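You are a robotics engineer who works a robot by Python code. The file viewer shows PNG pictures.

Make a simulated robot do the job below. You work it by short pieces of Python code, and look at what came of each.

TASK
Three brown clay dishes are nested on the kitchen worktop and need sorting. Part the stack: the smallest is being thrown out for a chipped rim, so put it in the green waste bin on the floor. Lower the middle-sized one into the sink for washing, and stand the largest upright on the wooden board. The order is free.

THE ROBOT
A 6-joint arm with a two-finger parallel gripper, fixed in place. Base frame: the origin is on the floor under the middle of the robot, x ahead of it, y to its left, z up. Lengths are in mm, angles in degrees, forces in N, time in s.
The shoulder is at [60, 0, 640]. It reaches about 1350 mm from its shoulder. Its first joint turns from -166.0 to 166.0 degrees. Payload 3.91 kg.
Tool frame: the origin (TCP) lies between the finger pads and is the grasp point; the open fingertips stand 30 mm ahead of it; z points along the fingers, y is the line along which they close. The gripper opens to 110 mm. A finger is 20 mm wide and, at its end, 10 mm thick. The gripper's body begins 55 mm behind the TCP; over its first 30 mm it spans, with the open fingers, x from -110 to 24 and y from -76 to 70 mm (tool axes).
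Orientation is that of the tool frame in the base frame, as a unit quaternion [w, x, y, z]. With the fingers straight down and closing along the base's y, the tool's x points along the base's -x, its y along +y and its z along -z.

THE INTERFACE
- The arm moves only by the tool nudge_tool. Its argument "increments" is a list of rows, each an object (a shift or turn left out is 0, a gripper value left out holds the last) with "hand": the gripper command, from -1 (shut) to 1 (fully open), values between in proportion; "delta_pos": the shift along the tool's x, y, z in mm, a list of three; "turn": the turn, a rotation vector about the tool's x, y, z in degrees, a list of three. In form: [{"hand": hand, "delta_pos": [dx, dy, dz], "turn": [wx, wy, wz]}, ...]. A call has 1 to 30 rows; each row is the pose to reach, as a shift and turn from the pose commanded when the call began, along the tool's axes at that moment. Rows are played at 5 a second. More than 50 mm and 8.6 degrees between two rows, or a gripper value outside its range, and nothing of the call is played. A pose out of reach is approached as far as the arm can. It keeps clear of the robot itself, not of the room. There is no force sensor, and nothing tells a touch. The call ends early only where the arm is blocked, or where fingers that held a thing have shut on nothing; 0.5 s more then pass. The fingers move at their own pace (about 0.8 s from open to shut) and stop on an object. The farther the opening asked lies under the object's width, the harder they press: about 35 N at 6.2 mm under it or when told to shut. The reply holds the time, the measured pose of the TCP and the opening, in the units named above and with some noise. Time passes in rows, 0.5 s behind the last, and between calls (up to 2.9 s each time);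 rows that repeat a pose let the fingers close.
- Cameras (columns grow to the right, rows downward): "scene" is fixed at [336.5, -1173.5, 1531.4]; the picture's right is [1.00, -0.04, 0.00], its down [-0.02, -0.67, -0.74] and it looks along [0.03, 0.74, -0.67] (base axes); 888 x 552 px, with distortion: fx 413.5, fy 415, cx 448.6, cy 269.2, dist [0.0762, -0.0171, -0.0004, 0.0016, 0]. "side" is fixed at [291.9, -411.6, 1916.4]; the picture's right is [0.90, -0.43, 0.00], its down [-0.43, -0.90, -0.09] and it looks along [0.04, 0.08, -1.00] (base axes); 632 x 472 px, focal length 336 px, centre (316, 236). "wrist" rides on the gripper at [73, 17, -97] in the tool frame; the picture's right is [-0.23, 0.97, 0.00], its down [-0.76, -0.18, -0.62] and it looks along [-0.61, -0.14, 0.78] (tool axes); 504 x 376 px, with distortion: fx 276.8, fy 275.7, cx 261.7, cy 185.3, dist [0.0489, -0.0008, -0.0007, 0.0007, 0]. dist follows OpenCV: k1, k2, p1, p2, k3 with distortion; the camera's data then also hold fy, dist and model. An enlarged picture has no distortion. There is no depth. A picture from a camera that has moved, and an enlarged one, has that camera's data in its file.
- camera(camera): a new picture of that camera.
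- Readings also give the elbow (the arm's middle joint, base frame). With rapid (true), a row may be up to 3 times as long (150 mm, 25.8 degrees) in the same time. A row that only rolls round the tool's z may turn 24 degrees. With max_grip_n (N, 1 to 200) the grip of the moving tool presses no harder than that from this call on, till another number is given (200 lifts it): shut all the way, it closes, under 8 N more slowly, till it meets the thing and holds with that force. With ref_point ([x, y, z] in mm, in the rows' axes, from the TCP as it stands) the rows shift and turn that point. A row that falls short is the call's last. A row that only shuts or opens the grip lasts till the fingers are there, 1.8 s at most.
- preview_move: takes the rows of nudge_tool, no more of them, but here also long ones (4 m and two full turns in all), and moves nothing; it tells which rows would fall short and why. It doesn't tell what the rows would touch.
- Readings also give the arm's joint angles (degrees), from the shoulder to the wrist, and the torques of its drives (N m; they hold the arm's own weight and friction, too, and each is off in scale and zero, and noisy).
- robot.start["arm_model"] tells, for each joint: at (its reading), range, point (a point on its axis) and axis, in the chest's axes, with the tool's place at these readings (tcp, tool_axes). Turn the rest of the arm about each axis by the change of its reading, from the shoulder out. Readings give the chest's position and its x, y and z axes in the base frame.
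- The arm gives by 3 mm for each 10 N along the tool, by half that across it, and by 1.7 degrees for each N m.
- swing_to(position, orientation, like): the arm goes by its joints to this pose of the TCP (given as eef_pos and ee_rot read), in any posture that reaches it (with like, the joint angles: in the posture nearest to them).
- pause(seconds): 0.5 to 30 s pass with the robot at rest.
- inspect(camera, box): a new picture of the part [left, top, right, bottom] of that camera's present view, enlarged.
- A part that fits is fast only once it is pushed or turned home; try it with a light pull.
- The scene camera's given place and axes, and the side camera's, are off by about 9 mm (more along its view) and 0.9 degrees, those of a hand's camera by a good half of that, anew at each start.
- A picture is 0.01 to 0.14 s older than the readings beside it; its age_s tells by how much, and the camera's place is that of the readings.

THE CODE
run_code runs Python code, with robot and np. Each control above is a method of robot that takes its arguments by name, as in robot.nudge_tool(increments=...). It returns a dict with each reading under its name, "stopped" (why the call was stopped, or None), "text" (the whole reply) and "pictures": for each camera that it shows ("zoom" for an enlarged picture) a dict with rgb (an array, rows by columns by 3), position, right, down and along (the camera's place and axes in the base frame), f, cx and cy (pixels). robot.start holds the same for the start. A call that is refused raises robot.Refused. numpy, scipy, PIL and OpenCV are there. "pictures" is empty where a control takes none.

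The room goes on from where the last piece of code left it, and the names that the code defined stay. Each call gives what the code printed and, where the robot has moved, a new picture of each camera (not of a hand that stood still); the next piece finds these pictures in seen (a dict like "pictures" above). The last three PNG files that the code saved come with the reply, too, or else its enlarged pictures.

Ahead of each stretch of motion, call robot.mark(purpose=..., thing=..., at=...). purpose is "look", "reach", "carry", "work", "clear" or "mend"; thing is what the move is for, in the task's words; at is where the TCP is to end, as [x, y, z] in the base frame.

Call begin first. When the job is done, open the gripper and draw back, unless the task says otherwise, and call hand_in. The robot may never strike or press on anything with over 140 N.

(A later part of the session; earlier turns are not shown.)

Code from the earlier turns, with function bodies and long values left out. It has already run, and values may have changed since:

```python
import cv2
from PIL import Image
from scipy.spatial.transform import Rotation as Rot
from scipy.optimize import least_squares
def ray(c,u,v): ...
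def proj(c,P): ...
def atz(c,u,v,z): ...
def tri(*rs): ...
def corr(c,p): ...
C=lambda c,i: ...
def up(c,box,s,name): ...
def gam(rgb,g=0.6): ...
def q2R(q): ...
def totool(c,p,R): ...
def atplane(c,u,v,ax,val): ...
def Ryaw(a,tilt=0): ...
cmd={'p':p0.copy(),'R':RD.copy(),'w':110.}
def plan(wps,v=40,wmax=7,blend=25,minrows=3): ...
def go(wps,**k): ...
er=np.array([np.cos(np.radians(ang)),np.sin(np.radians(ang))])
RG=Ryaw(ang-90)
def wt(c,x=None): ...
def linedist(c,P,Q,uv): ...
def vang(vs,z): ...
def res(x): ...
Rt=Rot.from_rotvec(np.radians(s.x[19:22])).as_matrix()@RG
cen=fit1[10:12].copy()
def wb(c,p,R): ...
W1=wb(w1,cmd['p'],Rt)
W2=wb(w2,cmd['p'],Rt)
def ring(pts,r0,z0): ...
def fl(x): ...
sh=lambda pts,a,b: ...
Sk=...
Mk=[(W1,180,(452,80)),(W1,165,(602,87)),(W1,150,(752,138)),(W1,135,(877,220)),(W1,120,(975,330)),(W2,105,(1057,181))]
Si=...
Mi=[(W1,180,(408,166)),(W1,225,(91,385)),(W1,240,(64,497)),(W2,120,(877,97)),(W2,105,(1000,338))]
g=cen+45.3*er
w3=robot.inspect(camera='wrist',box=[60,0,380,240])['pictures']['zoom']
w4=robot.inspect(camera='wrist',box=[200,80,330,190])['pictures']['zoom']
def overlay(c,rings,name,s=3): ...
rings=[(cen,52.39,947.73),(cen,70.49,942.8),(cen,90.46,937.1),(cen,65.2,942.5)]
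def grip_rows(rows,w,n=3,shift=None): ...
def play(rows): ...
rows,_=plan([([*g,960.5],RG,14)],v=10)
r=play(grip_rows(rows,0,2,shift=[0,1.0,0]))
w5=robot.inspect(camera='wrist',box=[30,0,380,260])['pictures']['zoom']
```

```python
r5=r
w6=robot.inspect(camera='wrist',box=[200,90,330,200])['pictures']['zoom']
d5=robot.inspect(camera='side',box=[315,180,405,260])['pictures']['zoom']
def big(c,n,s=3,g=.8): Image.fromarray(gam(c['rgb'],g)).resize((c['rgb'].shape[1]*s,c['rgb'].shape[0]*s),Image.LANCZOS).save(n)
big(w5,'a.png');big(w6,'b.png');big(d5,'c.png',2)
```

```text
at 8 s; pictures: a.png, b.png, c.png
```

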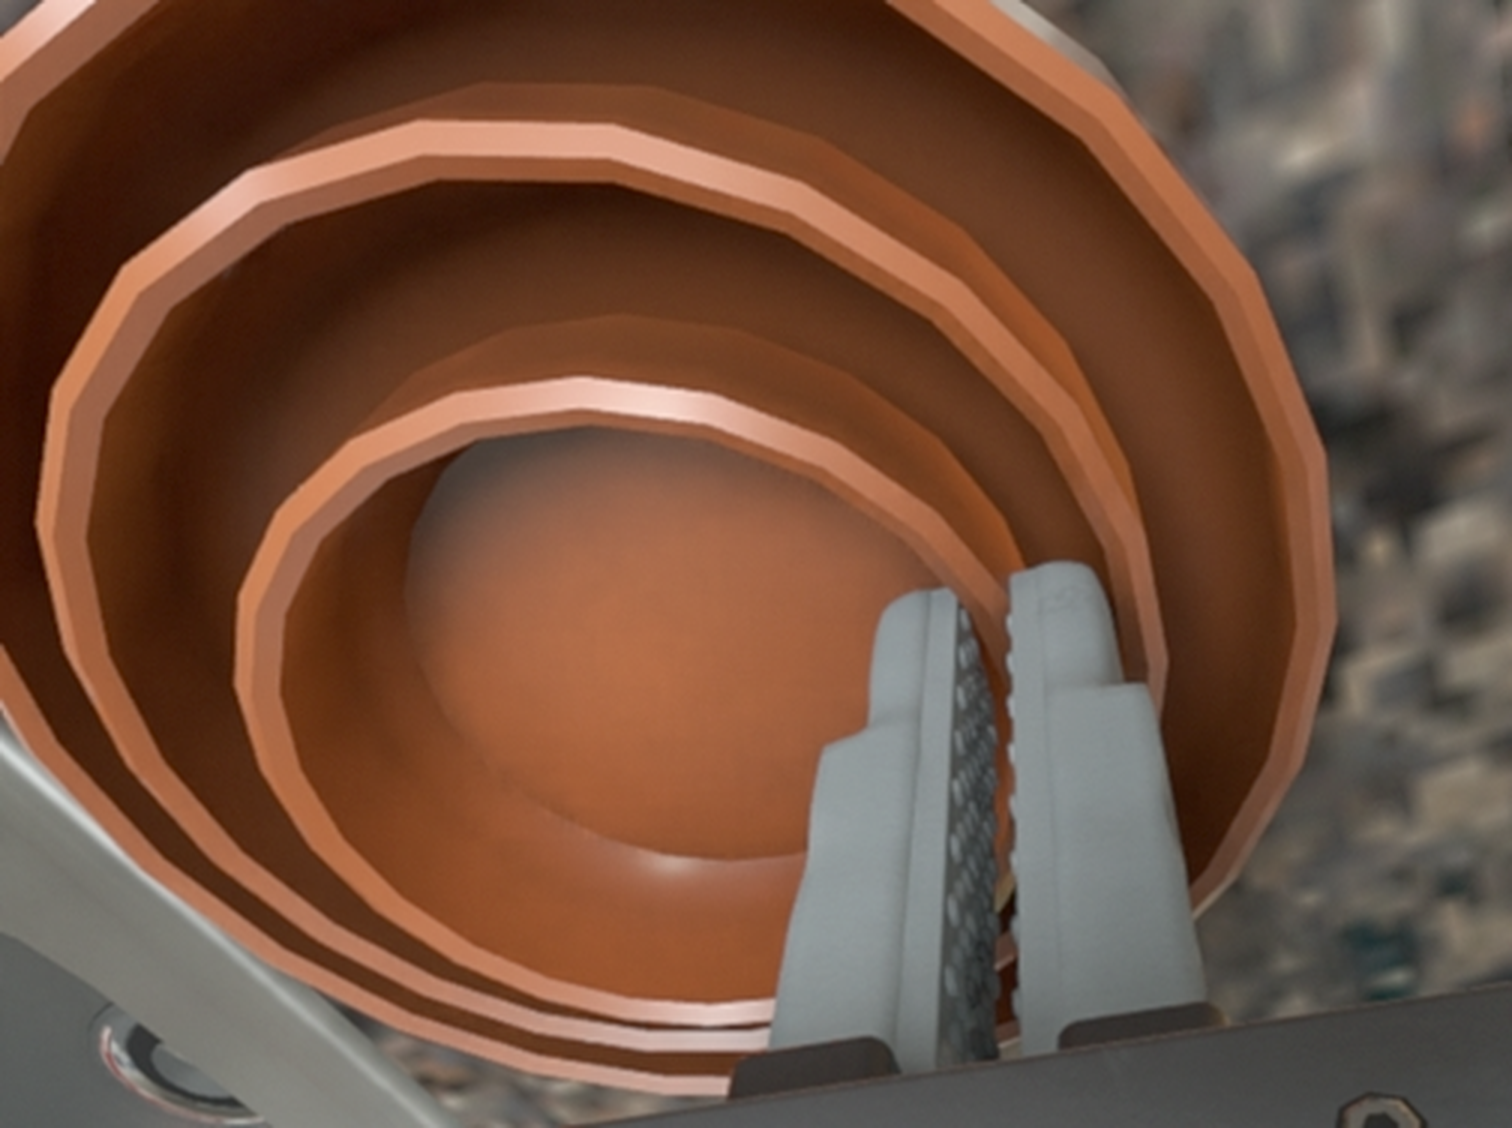

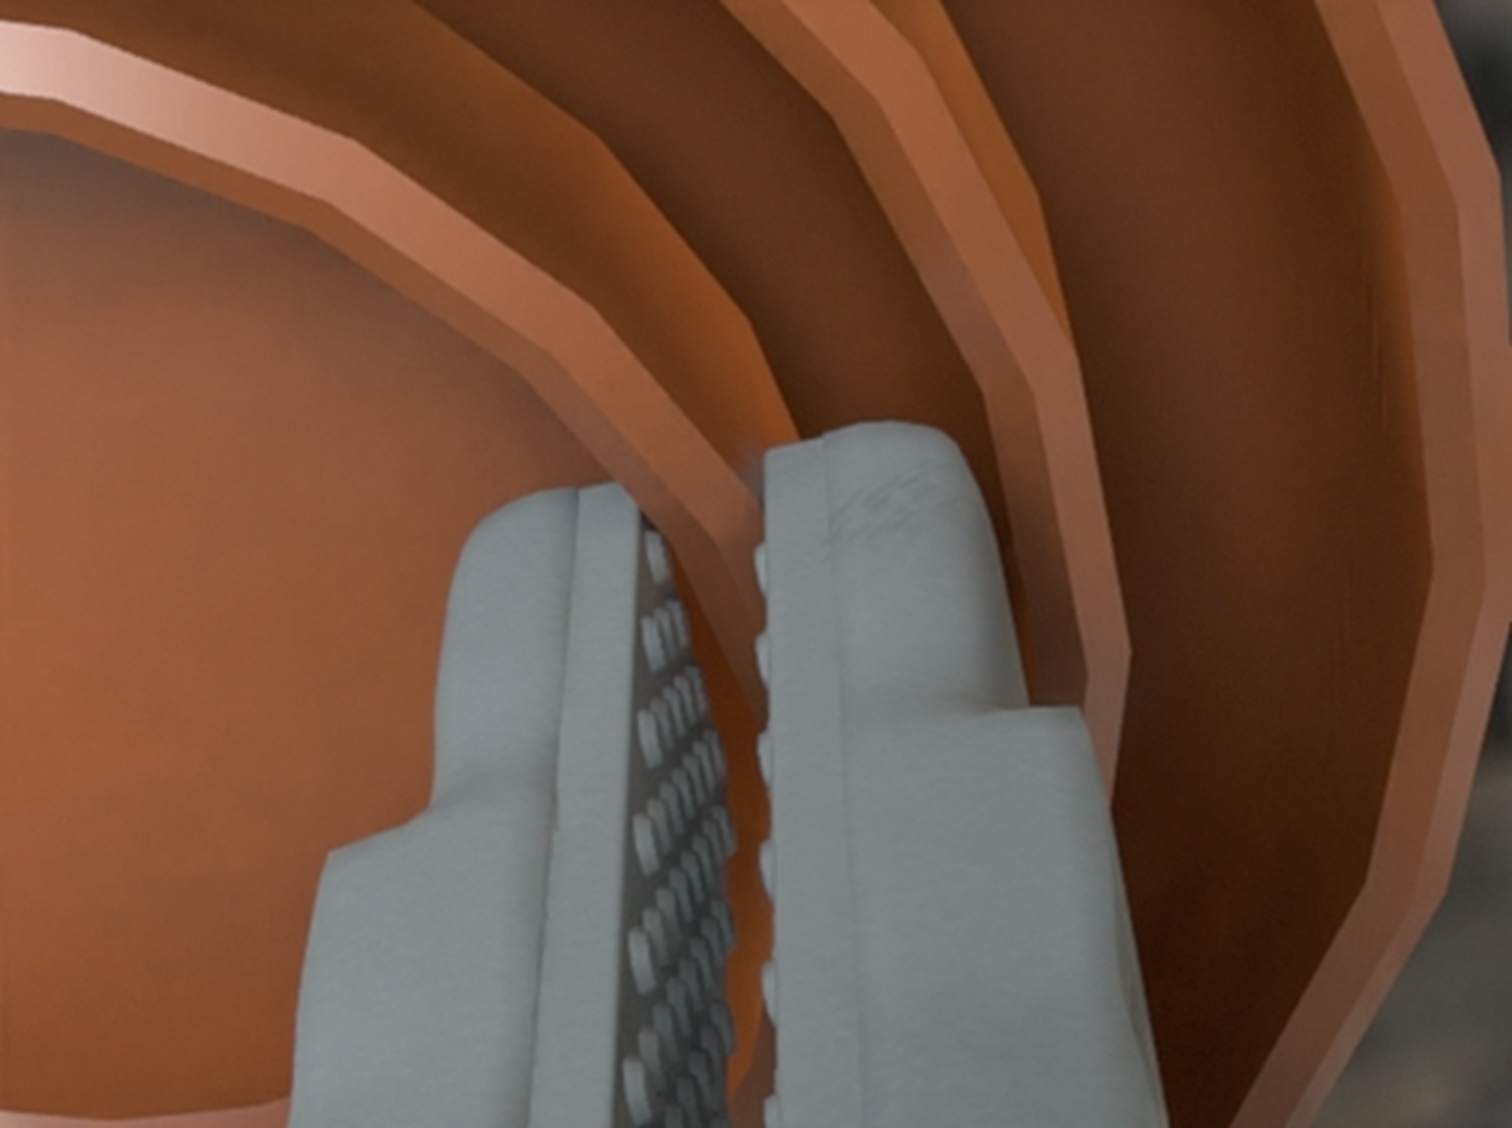

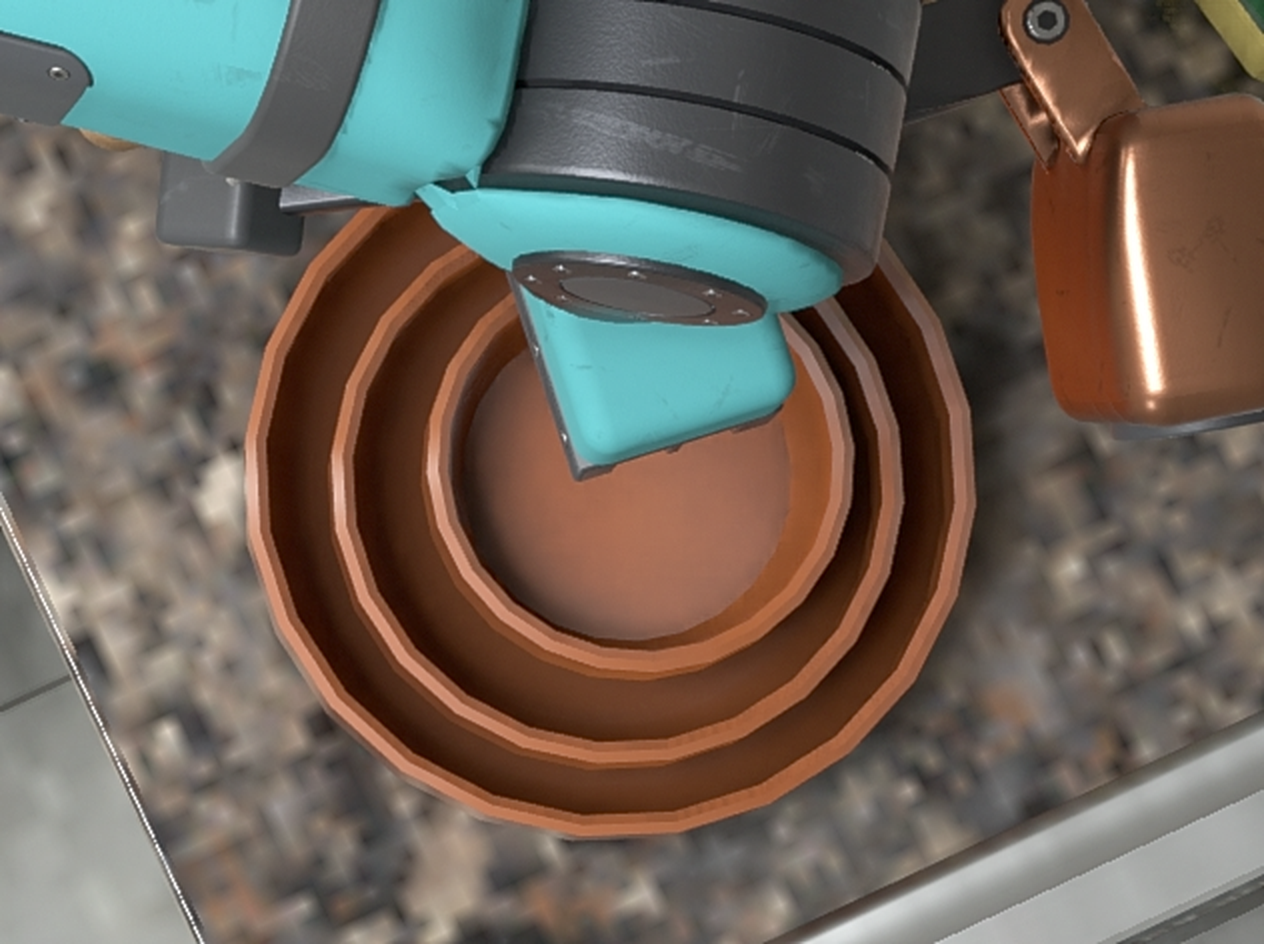

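```python
def fitc(c,pts,z,r0,s=1,free=False):
    P=np.array([atz(c,u/s,v/s,z)[:2] for u,v in pts])
    o=least_squares(lambda x:np.linalg.norm(P-x[:2],axis=1)-x[2],[*P.mean(0),r0])
    a=np.degrees(np.arctan2(*(P-o.x[:2]).T[::-1]))
    ph=np.degrees(np.angle(np.exp(1j*np.radians(a*24)).mean()))/24
    return o.x,round(ph,1),round(np.abs(o.fun).max(),2)
D5=C(d5,1)
print('side S',fitc(D5,[(425,470),(432,415),(456,362),(854,462),(846,405),(822,352),(846,520),(822,572),(787,617)],947,52,2))
print('side M',fitc(D5,[(333,455),(345,383),(376,316),(422,261),(904,490),(898,415),(874,345),(890,562),(860,628)],942,70,2))
print('side L',fitc(D5,[(247,453),(263,357),(304,271),(975,502),(969,407),(938,316),(958,596),(917,682)],936.4,90,2))
p5=np.array(r5['eef_pos']);R5=q2R(r5['ee_rot'])
W5=wb(w5,p5,R5)
print('S',fitc(W5,[(235,683),(240,598),(279,512),(352,440),(458,392),(587,376),(718,393),(835,440),(928,510)],949,52,3))
print('M',fitc(W5,[(37,523),(55,390),(124,268),(247,172),(420,120),(617,125),(808,181),(968,283),(1080,410),(1143,542),(1168,665)],944,70,3))
print('L',fitc(W5,[(1118,95),(1256,271),(1327,455),(1337,622),(1302,768),(1235,880),(140,872)],938.5,90,3))
```

```text
side S (array([ 465.39, -330.49,   52.1 ]), np.float64(5.6), np.float64(0.87))
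side M (array([ 460.52, -329.46,   70.4 ]), np.float64(1.9), np.float64(0.31))
side L (array([ 459.34, -329.15,   90.56]), np.float64(1.1), np.float64(0.51))
S (array([ 466.47, -331.42,   52.17]), np.float64(-6.6), np.float64(0.3))
M (array([ 460.38, -332.79,   70.62]), np.float64(0.0), np.float64(0.37))
L (array([ 460.53, -330.03,   91.05]), np.float64(-0.2), np.float64(0.16))
at 8 s; pictures: none, as the robot has not moved
```

```python
robot.mark(purpose='mend',thing='smallest dish',at=[465.5,-290.8,960.5])
rows,_=plan([([467.5,-285,976.5],RG,0),([465.5,-290.8,976.8],RG,0)],v=9,blend=1.5)
r=play(grip_rows(grip_rows(rows,0,1),12.5,1))
r7=r
w7=robot.inspect(camera='wrist',box=[30,0,380,260])['pictures']['zoom']
w8=robot.inspect(camera='wrist',box=[200,90,330,200])['pictures']['zoom']
big(w7,'a.png');big(w8,'b.png',2)
```

```text
8 rows; stopped: None
time: 10.1
eef_pos: [464.4, -290.8, 977.6]
ee_rot: [0.001, 0.066, 0.998, -0.003]
grip_width: 12.8
joint angles: [35.7, -9.6, 0.0, 109.4, -0.1, 79.8, -28.1]
joint torques: [-1.43, -9.21, -1.71, -17.83, 0.24, -0.16, -0.16]
elbow: [17.0, 32.1, 1233.8]
joints allow a turn about the tool's z of: [200.0, -140.0]
chest position: [60.3, -0.9, 639.9]
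chest axes: [[1.0, 0.0, -0.002], [0.0001, 1.0, 0.0007], [0.002, -0.0007, 1.0]]
cmd [ 465.5 -290.8  976.8] err [-1.1  0.   0.8] [-0.35 -0.09 -0.07]
at 10 s; pictures: scene, wrist, side, a.png, b.png
```

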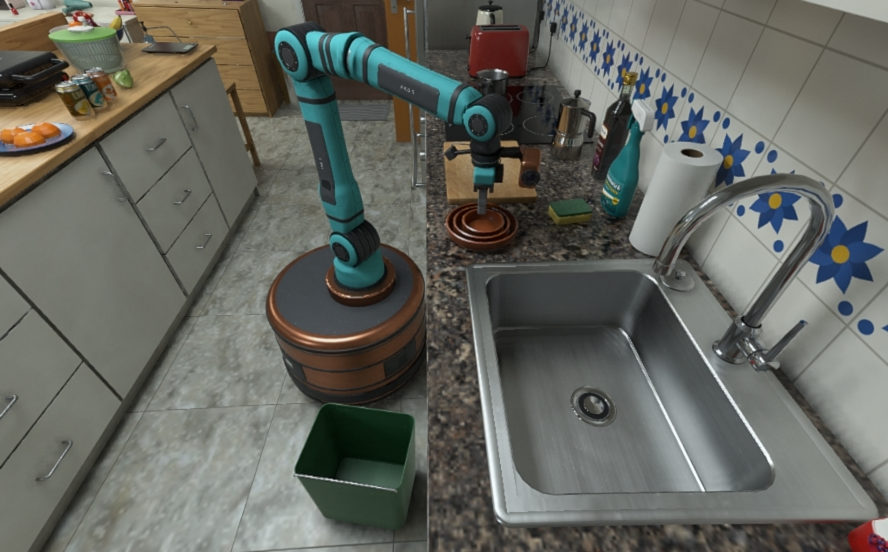

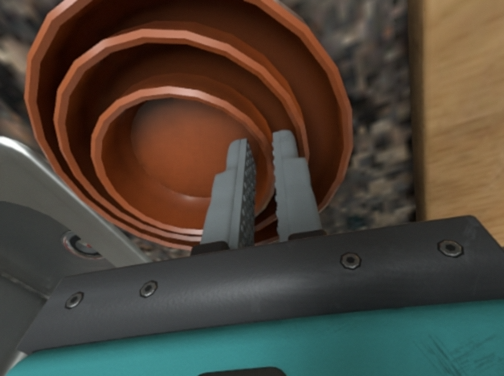

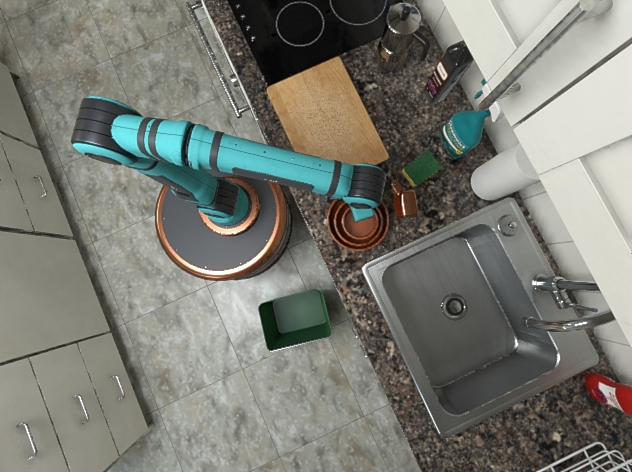

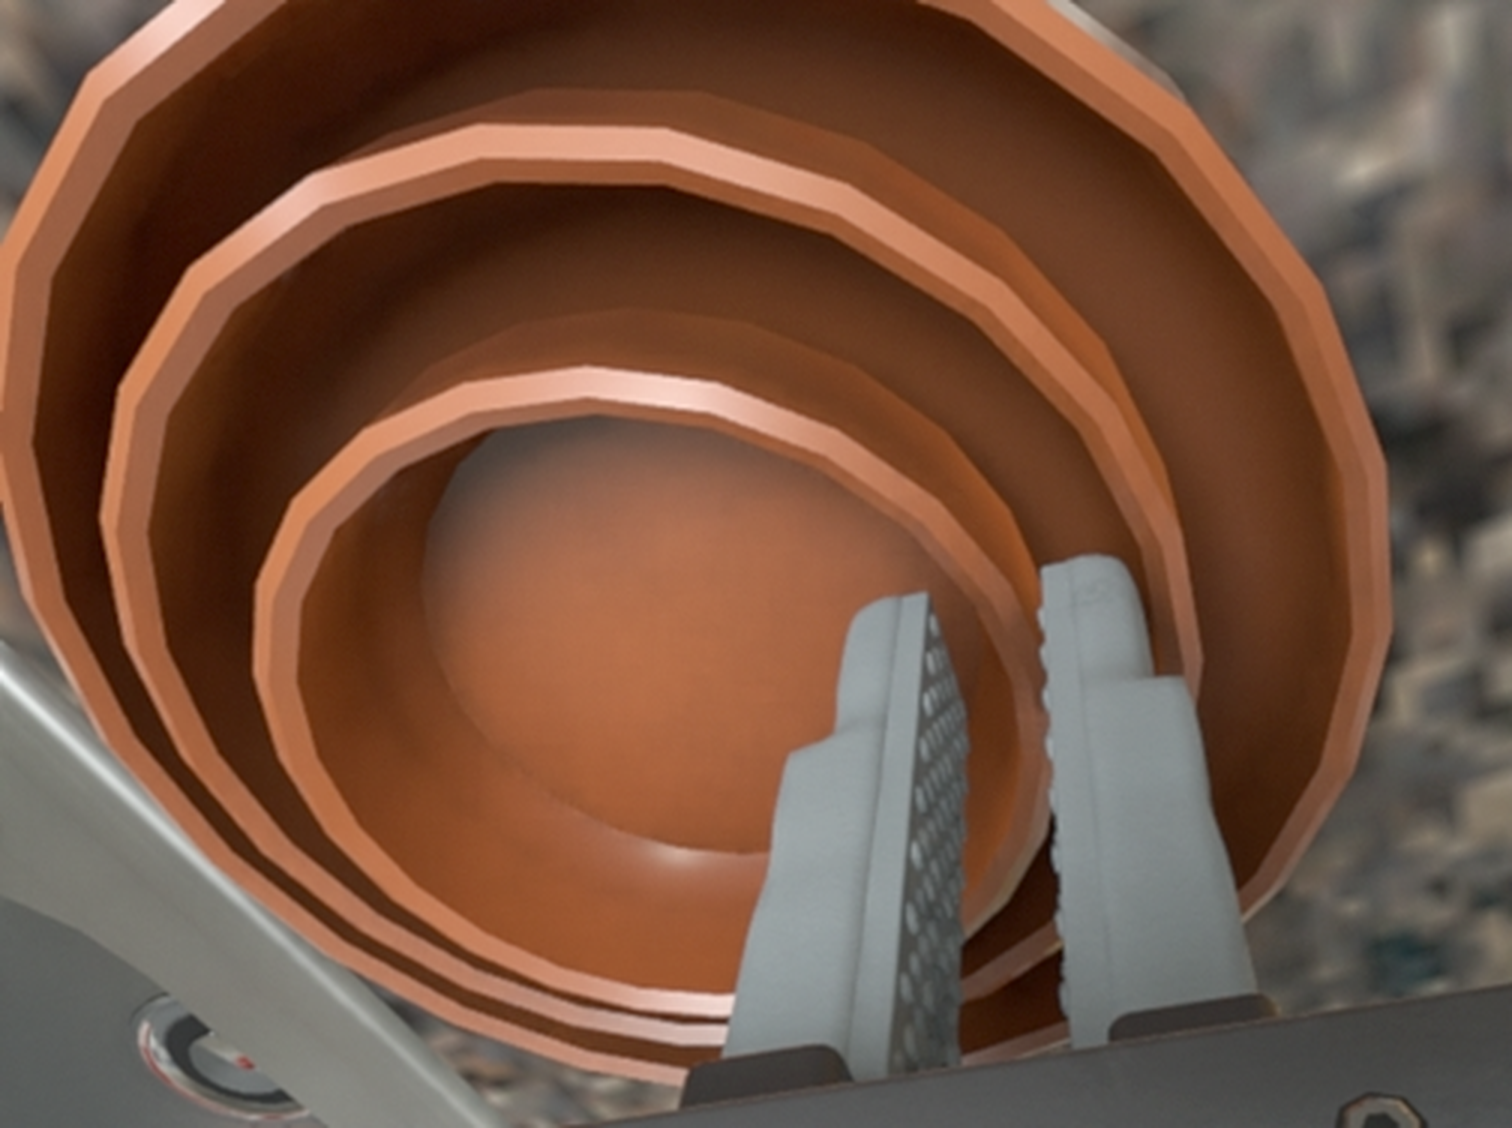

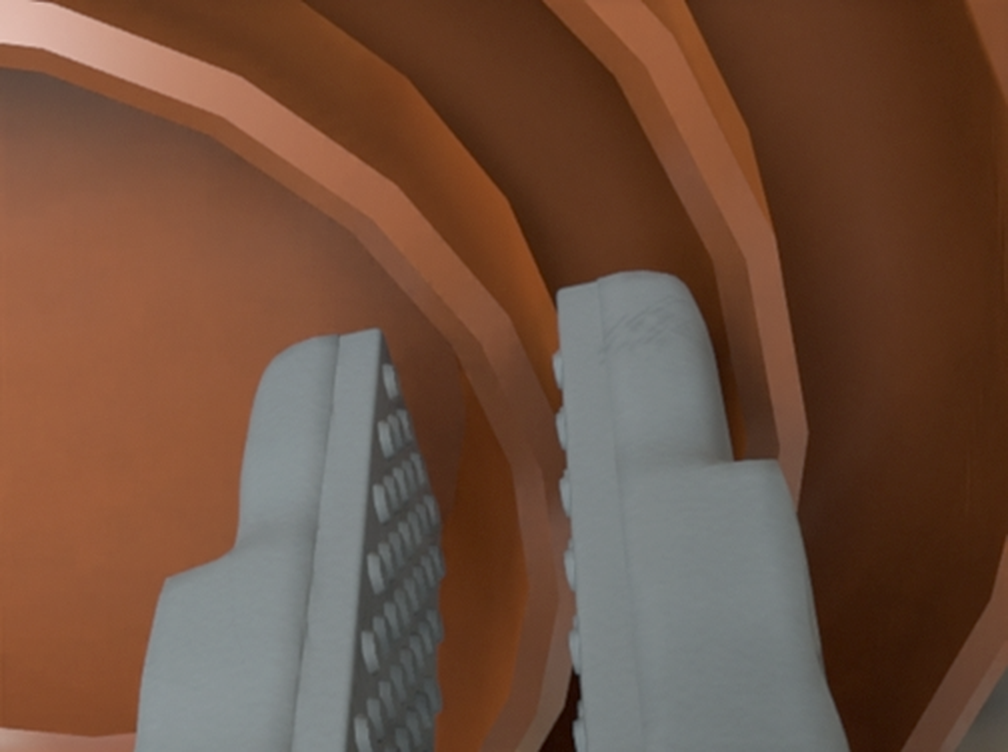

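```python
W7=wb(w7,cmd['p'],Rt)
def pnp(c,pts,r0,s=1,z0=945,tilt=False):
    o,_,_=fitc(c,pts,z0,r0,s)
    P=np.array([atz(c,u/s,v/s,z0)[:2] for u,v in pts]);a=np.degrees(np.arctan2(*(P-o[:2]).T[::-1]))
    ph=np.degrees(np.angle(np.exp(1j*np.radians(a*24)).mean()))/24
    k=np.round((a-ph)/15)*15
    def f(x):
        t=np.radians(k+x[3]);Q=np.stack([r0*np.cos(t),r0*np.sin(t),0*t],1)
        if tilt:Q=Rot.from_rotvec(np.radians([x[4],x[5],0])).apply(Q)
        return (proj(c,Q+x[:3])-np.array(pts)/s).ravel()
    q=least_squares(f,[o[0],o[1],z0,ph]+([0,0] if tilt else []));return q.x,round(np.abs(q.fun).max(),2)
oS=pnp(W7,[(254,668),(257,585),(292,502),(363,429),(463,383),(587,365),(718,382),(838,428),(936,497),(1005,587)],52.39,3,949)
oM=pnp(W7,[(100,518),(119,388),(188,268),(310,174),(477,123),(667,128),(850,183),(1005,282),(1115,405),(1180,535),(1204,660)],70.49,3,944)
oL=pnp(W7,[(1188,105),(1320,280),(1387,463),(1393,628),(1357,772),(1286,883),(88,73)],90.46,3,938)
for o in(oS,oM,oL):print(o,'tool',(o[0][:3]-cmd['p'])@Rt)
```

```text
(array([ 465.23, -338.76,  948.58,   -5.82]), np.float64(1.17)) tool [ -5.92 -47.26  28.77]
(array([ 461.21, -336.4 ,  944.34,    0.7 ]), np.float64(1.11)) tool [ -1.61 -45.4   32.98]
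(array([ 462.66, -331.11,  939.09,    0.23]), np.float64(1.03)) tool [ -2.35 -39.91  38.17]
at 10 s; pictures: none, as the robot has not moved
```

```python
a=cmd['p']+RG@np.array([-3.5,-2.3,0])
robot.mark(purpose='mend',thing='smallest dish',at=[float(a[0]),float(a[1]),961.])
h=12.5/55-1
rows=[dict(hand=h,delta_pos=d,turn=[0,0,0]) for d in ([-2,-1.6,0],[-3.5,-2.3,.5],[-3.5,-2.3,3],[-3.5,-2.3,7.5],[-3.5,-2.3,12.5],[-3.5,-2.3,15.8])]
r=play(rows)
if r['eef_pos'][2]-cmd['p'][2]<3.5:
    r=play([dict(hand=-1,delta_pos=[0,1.5,0],turn=[0,0,0])]*2)
w9=robot.inspect(camera='wrist',box=[0,0,380,280])['pictures']['zoom']
s9=robot.inspect(camera='scene',box=[432,170,542,260])['pictures']['zoom']
```

```text
6 rows; stopped: None
time: 11.7
eef_pos: [467.9, -292.0, 961.8]
ee_rot: [0.0, 0.066, 0.998, -0.003]
grip_width: 12.8
joint angles: [35.7, -9.0, 0.0, 110.5, -0.1, 78.2, -28.0]
joint torques: [-1.73, -10.21, -1.46, -17.55, 0.37, -0.35, -0.18]
elbow: [21.3, 28.0, 1232.7]
joints allow a turn about the tool's z of: [200.0, -140.0]
chest position: [60.4, -0.9, 639.8]
chest axes: [[1.0, 0.0, -0.0021], [0.0, 1.0, 0.0008], [0.0021, -0.0008, 1.0]]
cmd [ 468.67 -293.54  961.  ] err [-0.77  1.54  0.8 ] [-0.34  0.02 -0.07]
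2 rows; stopped: None
time: 12.4
eef_pos: [468.0, -291.2, 962.9]
ee_rot: [0.0, 0.066, 0.998, -0.003]
grip_width: 4.2
joint angles: [35.4, -9.0, 0.0, 110.5, -0.2, 78.1, -27.7]
joint torques: [-1.49, -9.33, -2.47, -17.98, 0.45, -0.38, -0.15]
elbow: [20.7, 29.5, 1236.0]
joints allow a turn about the tool's z of: [200.0, -140.0]
chest position: [60.3, -0.9, 639.9]
chest axes: [[1.0, 0.0, -0.0019], [0.0, 1.0, 0.0007], [0.0019, -0.0007, 1.0]]
cmd [ 468.87 -292.05  961.  ] err [-0.87  0.85  1.9 ] [-0.34  0.02 -0.07]
at 12 s; pictures: scene, wrist, side, 044_zoom.png, 045_zoom.png
```

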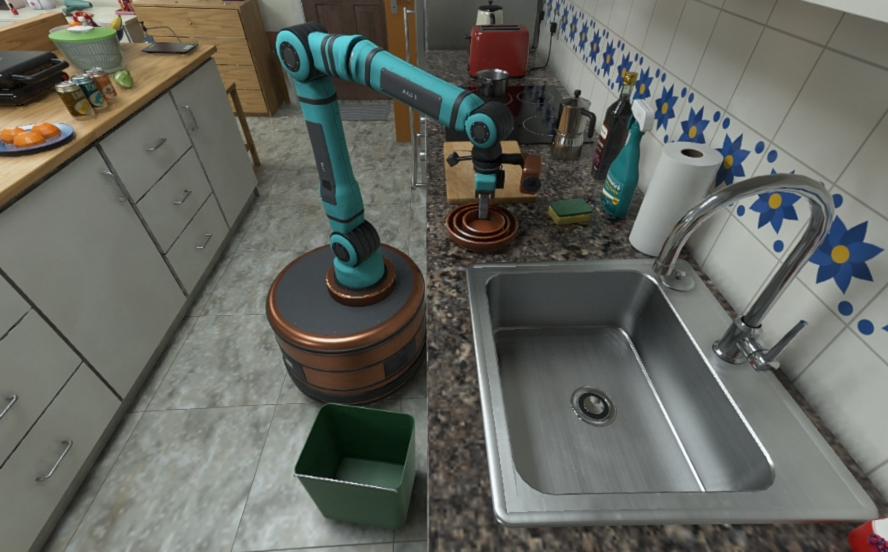

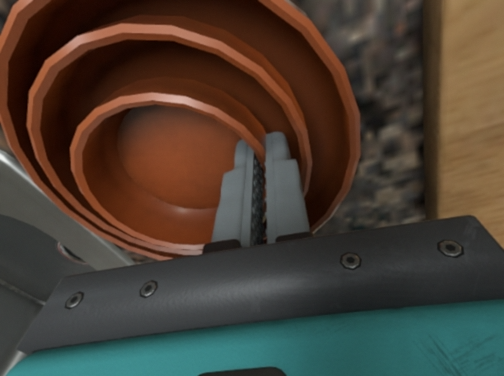

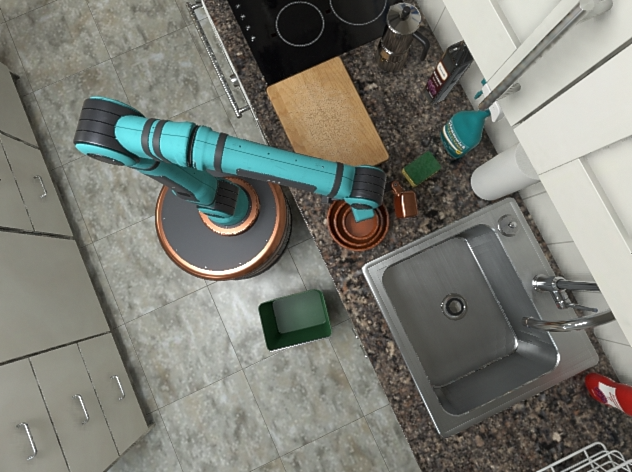

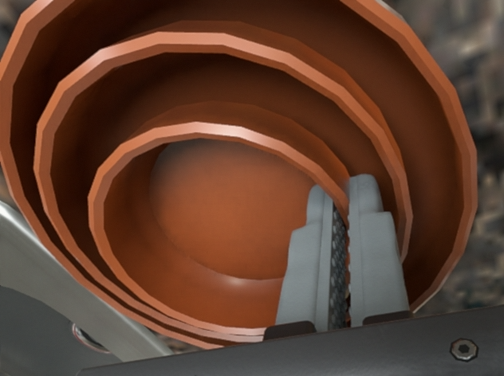

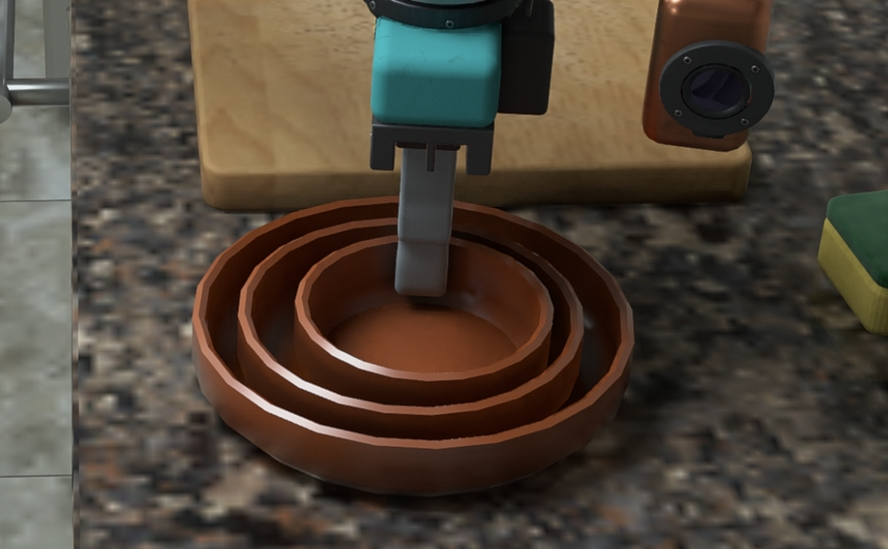

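```python
RB=Ryaw(-11)
robot.mark(purpose='carry',thing='smallest dish',at=[92,-556,54])
a=cmd['p'].copy()
r=go([([a[0],a[1],1010],RG,0),([a[0]-12,a[1]-8,1030],RG,0)],v=22,blend=8)
w10=robot.inspect(camera='wrist',box=[0,0,380,280])['pictures']['zoom']
s10=robot.inspect(camera='scene',box=[422,150,542,260])['pictures']['zoom']
rows,Q=plan([([130,-530,1030],RB,0),([92,-556,900],RB,0),([92,-556,54],RB,0)],v=60,blend=35)
print(len(rows),robot.preview_move(increments=rows)['text'])
```

```text
7 rows; stopped: stopped in row 7: the held thing left the tool; the commanded pose is now the measured one
time: 14.4
eef_pos: [457.1, -299.0, 1031.1]
ee_rot: [0.001, 0.067, 0.998, -0.002]
grip_width: 0.1
joint angles: [37.0, -9.8, 0.0, 104.1, -0.1, 85.4, -29.4]
joint torques: [-2.49, -9.44, -1.64, -19.09, 0.34, -0.39, -0.22]
elbow: [16.3, 33.5, 1233.2]
joints allow a turn about the tool's z of: [200.0, -140.0]
chest position: [60.3, -0.9, 639.9]
chest axes: [[1.0, 0.0, -0.0019], [0.0, 1.0, 0.0008], [0.0019, -0.0008, 1.0]]
stopped in row 7: the held thing left the tool; the commanded pose is now the measured one
err [0.23 1.05 1.1 ] [-0.24 -0.1  -0.18]
27 every row is in reach
at 14 s; pictures: scene, wrist, side, 048_zoom.png, 049_zoom.png
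```

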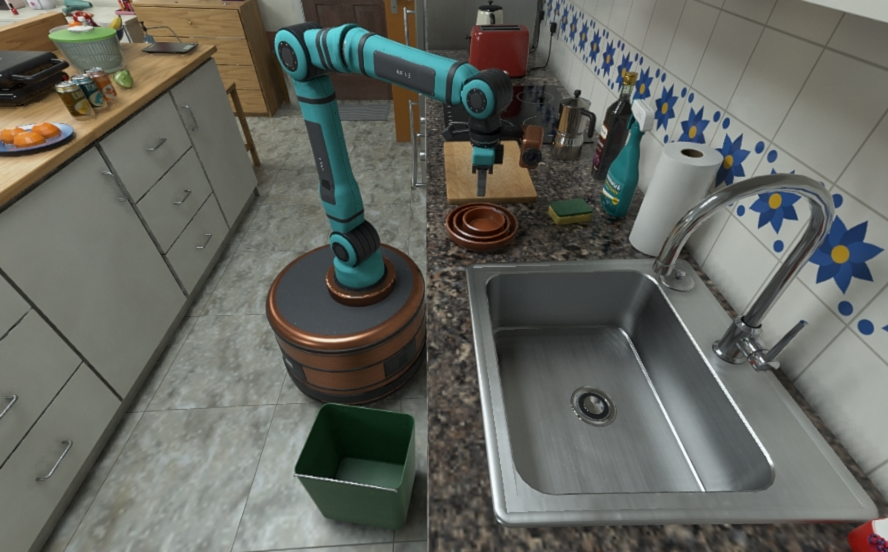

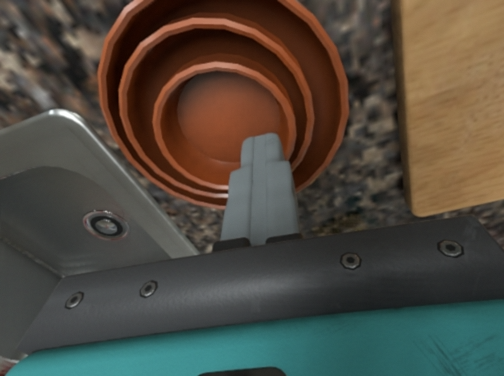

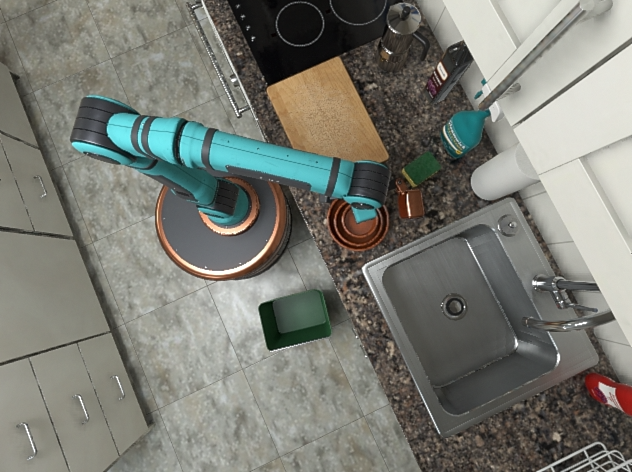

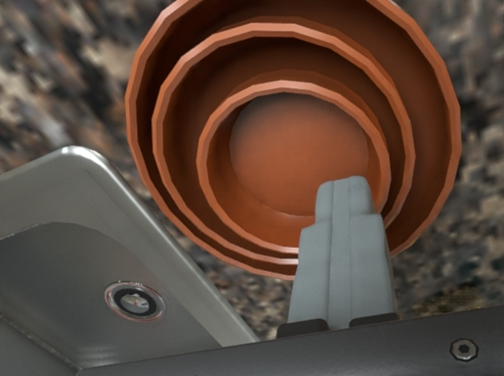

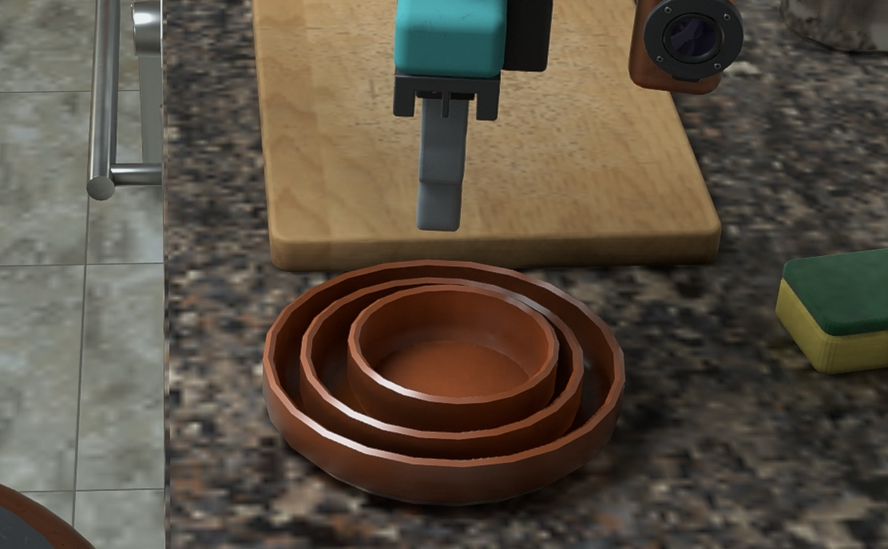

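```python
import os
print(sorted(os.listdir('.')))
r10=r
cmd['p']=np.array(r['eef_pos']);cmd['R']=q2R(r['ee_rot'])
w11=robot.inspect(camera='wrist',box=[85,0,365,215])['pictures']['zoom']
d11=robot.inspect(camera='side',box=[315,180,405,260])['pictures']['zoom']
big(w9,'a.png');big(w11,'b.png');big(d11,'c.png',2)
```

```text
['.link', '.mark', '.new', '.shown', 'a.png', 'b.png', 'c.png', 'now.json', 'pics', 'printed.txt']
at 14 s; pictures: a.png, b.png, c.png
```

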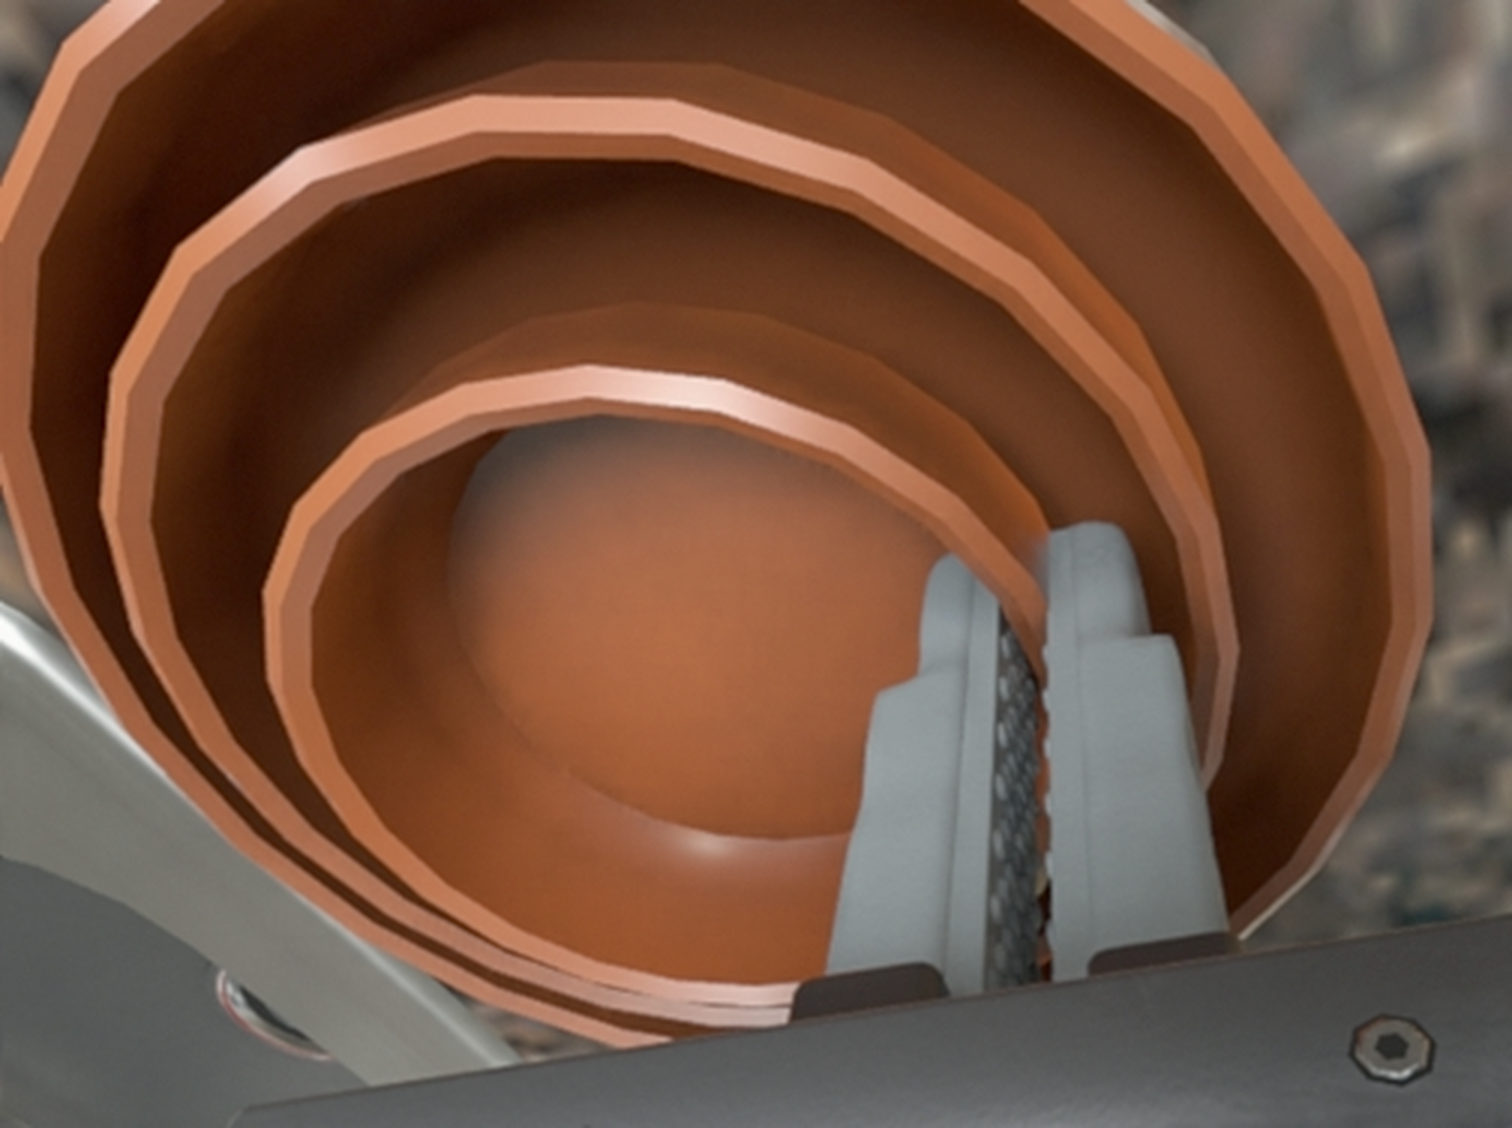

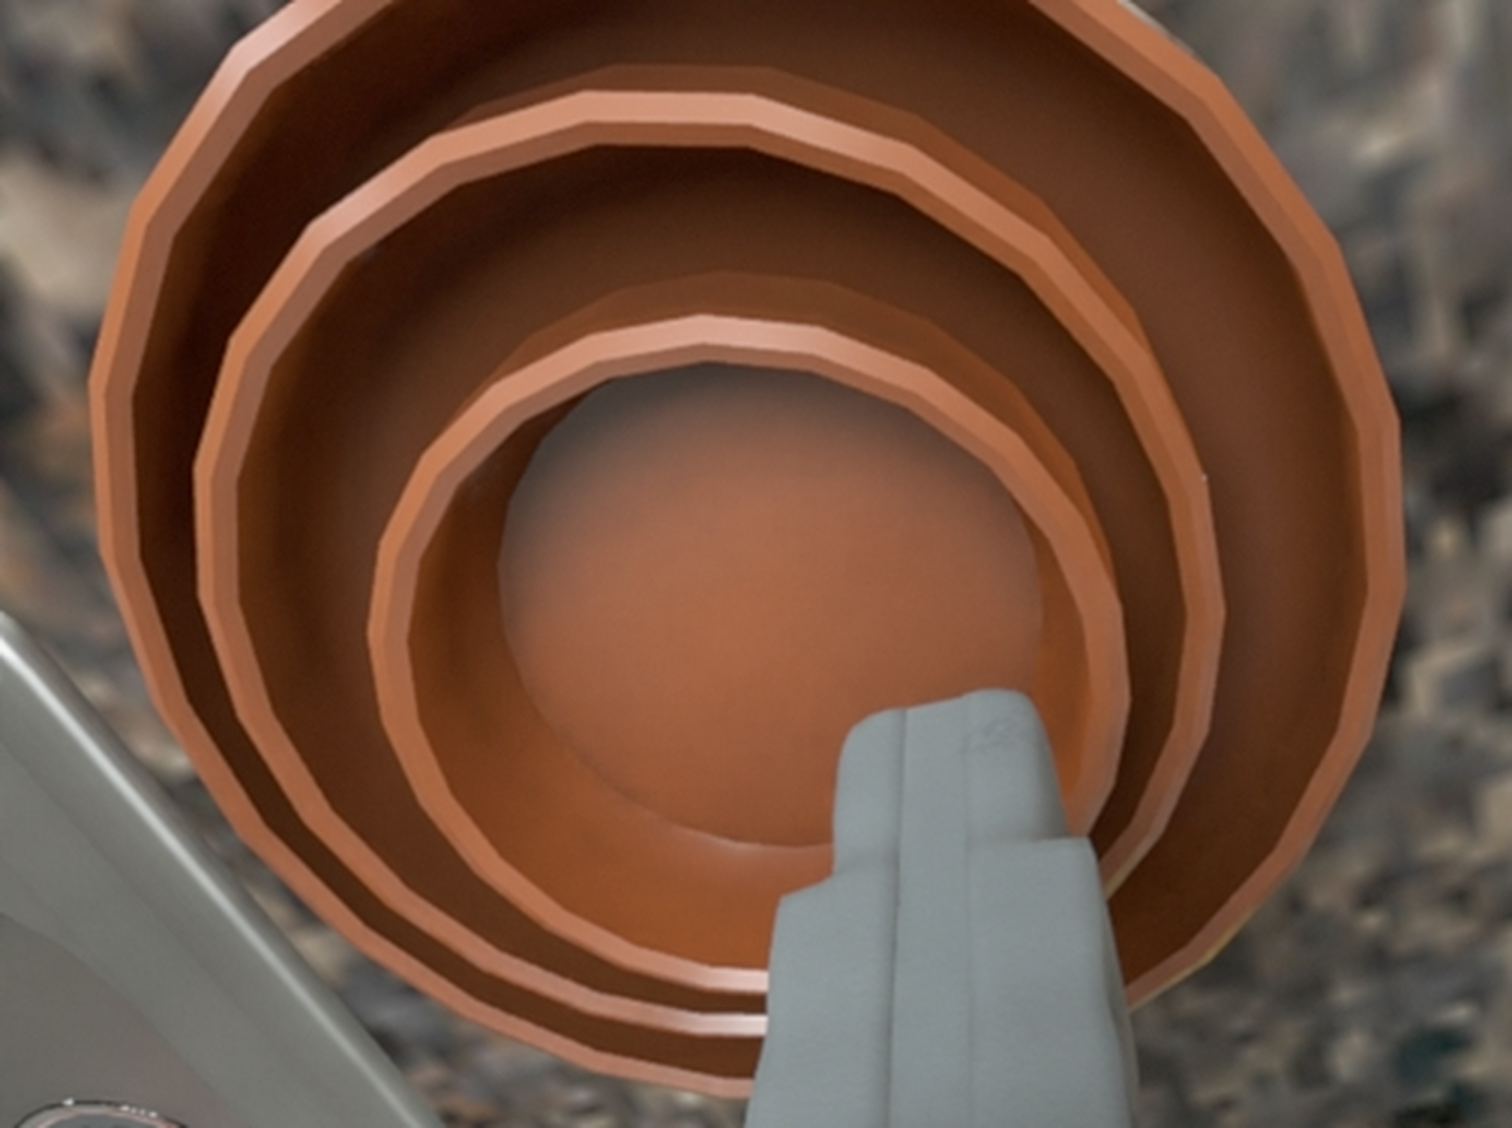

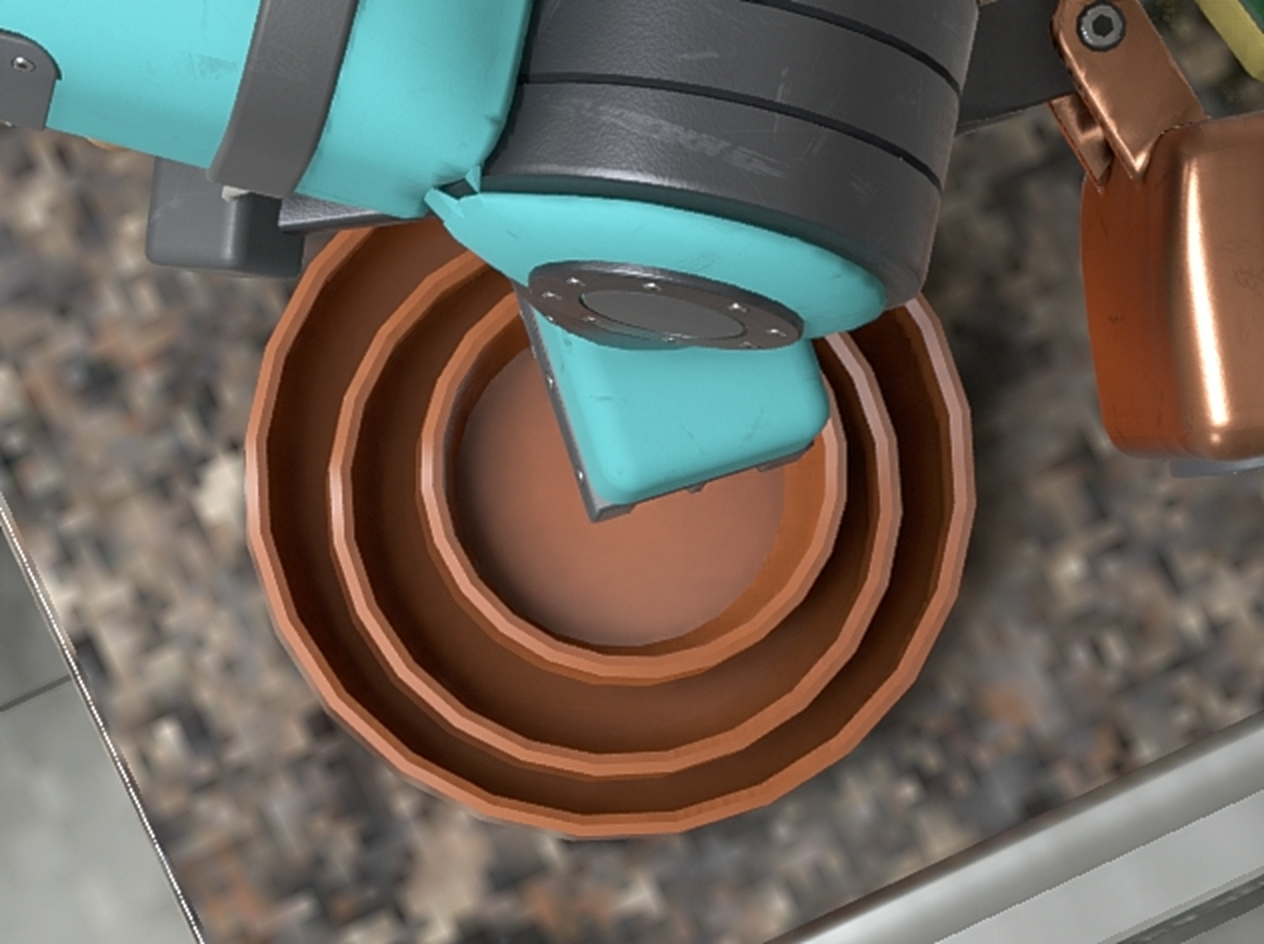

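```python
pg=np.array([468.87,-292.05,961.]);W9=wb(w9,pg,Rt)
pts=[(268,680),(262,594),(296,505),(362,433),(461,385),(587,364),(727,379),(857,427),(963,500)]
for t in(False,True):
    o=pnp(W9,pts,52.39,3,949,t);print('gripped S',o,(o[0][:3]-pg)@Rt)
o=pnp(W9,[(100,507),(111,373),(176,247),(300,148),(474,94),(678,99),(874,159),(1037,263),(1150,388),(1217,520),(1239,647)],70.49,3,944);print('M then',o,(o[0][:3]-pg)@Rt)
pn=np.array([456.87,-300.05,1030.]);W11=wb(w11,pn,Rt)
oS=pnp(W11,[(380,722),(368,635),(378,546),(418,461),(488,389),(587,338),(704,314),(822,326),(930,370),(1020,438),(1085,520),(1121,610),(1131,700)],52.39,3,949,True)
oM=pnp(W11,[(199,597),(194,467),(229,338),(311,222),(433,135),(585,90),(757,95),(916,145),(1050,235),(1150,350),(1206,478),(1226,608),(1210,730),(1166,836)],70.49,3,944,True)
oL=pnp(W11,[(100,553),(88,383),(130,211),(232,48),(1218,78),(1338,243),(1399,418),(1407,585),(1370,738),(1302,865),(1208,962),(240,836)],90.46,3,938,True)
for o in(oS,oM,oL):print(o)
print(w10['position'],w11['position'],seen['wrist']['position'])
```

```text
gripped S (array([ 465.34, -339.07,  949.94,   -4.88]), np.float64(0.97)) [ -2.62 -46.95  11.59]
gripped S (array([ 465.19, -338.66,  950.7 ,   -4.71,    0.61,   -0.33]), np.float64(0.68)) [ -2.42 -46.57  10.83]
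M then (array([ 460.25, -336.82,  944.09,    0.72]), np.float64(1.93)) [  2.73 -45.32  17.41]
(array([ 465.05, -333.75,  949.66,   -4.04,   -0.25,    1.95]), np.float64(1.08))
(array([ 459.23, -336.86,  944.57,    0.64,   -0.99,   -0.05]), np.float64(1.17))
(array([ 460.89, -331.93,  939.66,    0.12,    0.03,    0.34]), np.float64(0.83))
[ 387.  -272.5 1128.1] [ 387.  -272.5 1128.1] [ 387.  -272.5 1128.1]
at 14 s; pictures: none, as the robot has not moved
```

```python
cmd['p']=pn.copy()
RS=Ryaw(-5.5);cS=oS[0][:2].copy();cM=oM[0][:2].copy();cL=oL[0][:2].copy()
robot.mark(purpose='mend',thing='smallest dish',at=[float(cS[0]),float(cS[1]),961.])
rows,_=plan([([*cS,995],RS,52),([*cS,961],RS,54)],v=22,blend=8)
l=rows[-1]
rows+=[dict(l,hand=w/55-1) for w in(64,72,84)]
r=play(rows)
w12=robot.inspect(camera='wrist',box=[70,0,460,290])['pictures']['zoom'];p12=cmd['p'].copy()
s12=robot.inspect(camera='scene',box=[432,170,542,260])['pictures']['zoom']
big(w12,'a.png');big(s12,'b.png',1)
```

```text
10 rows; stopped: None
time: 21.5
eef_pos: [466.9, -332.5, 961.6]
ee_rot: [-0.002, 0.048, 0.999, 0.0]
grip_width: 70.7
joint angles: [39.3, -6.6, 0.0, 108.4, -0.1, 78.3, -33.6]
joint torques: [-0.87, -12.72, -2.38, -18.95, 0.6, -0.35, -0.1]
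elbow: [42.0, 15.2, 1233.7]
joints allow a turn about the tool's z of: [200.0, -130.0]
chest position: [60.4, -1.0, 639.8]
chest axes: [[1.0, 0.0, -0.0021], [0.0, 1.0, 0.0009], [0.0021, -0.0009, 1.0]]
cmd [ 465.05 -333.75  961.  ] err [1.85 1.25 0.6 ] [ 0.01  0.23 -0.  ]
at 22 s; pictures: scene, wrist, side, a.png, b.png
```

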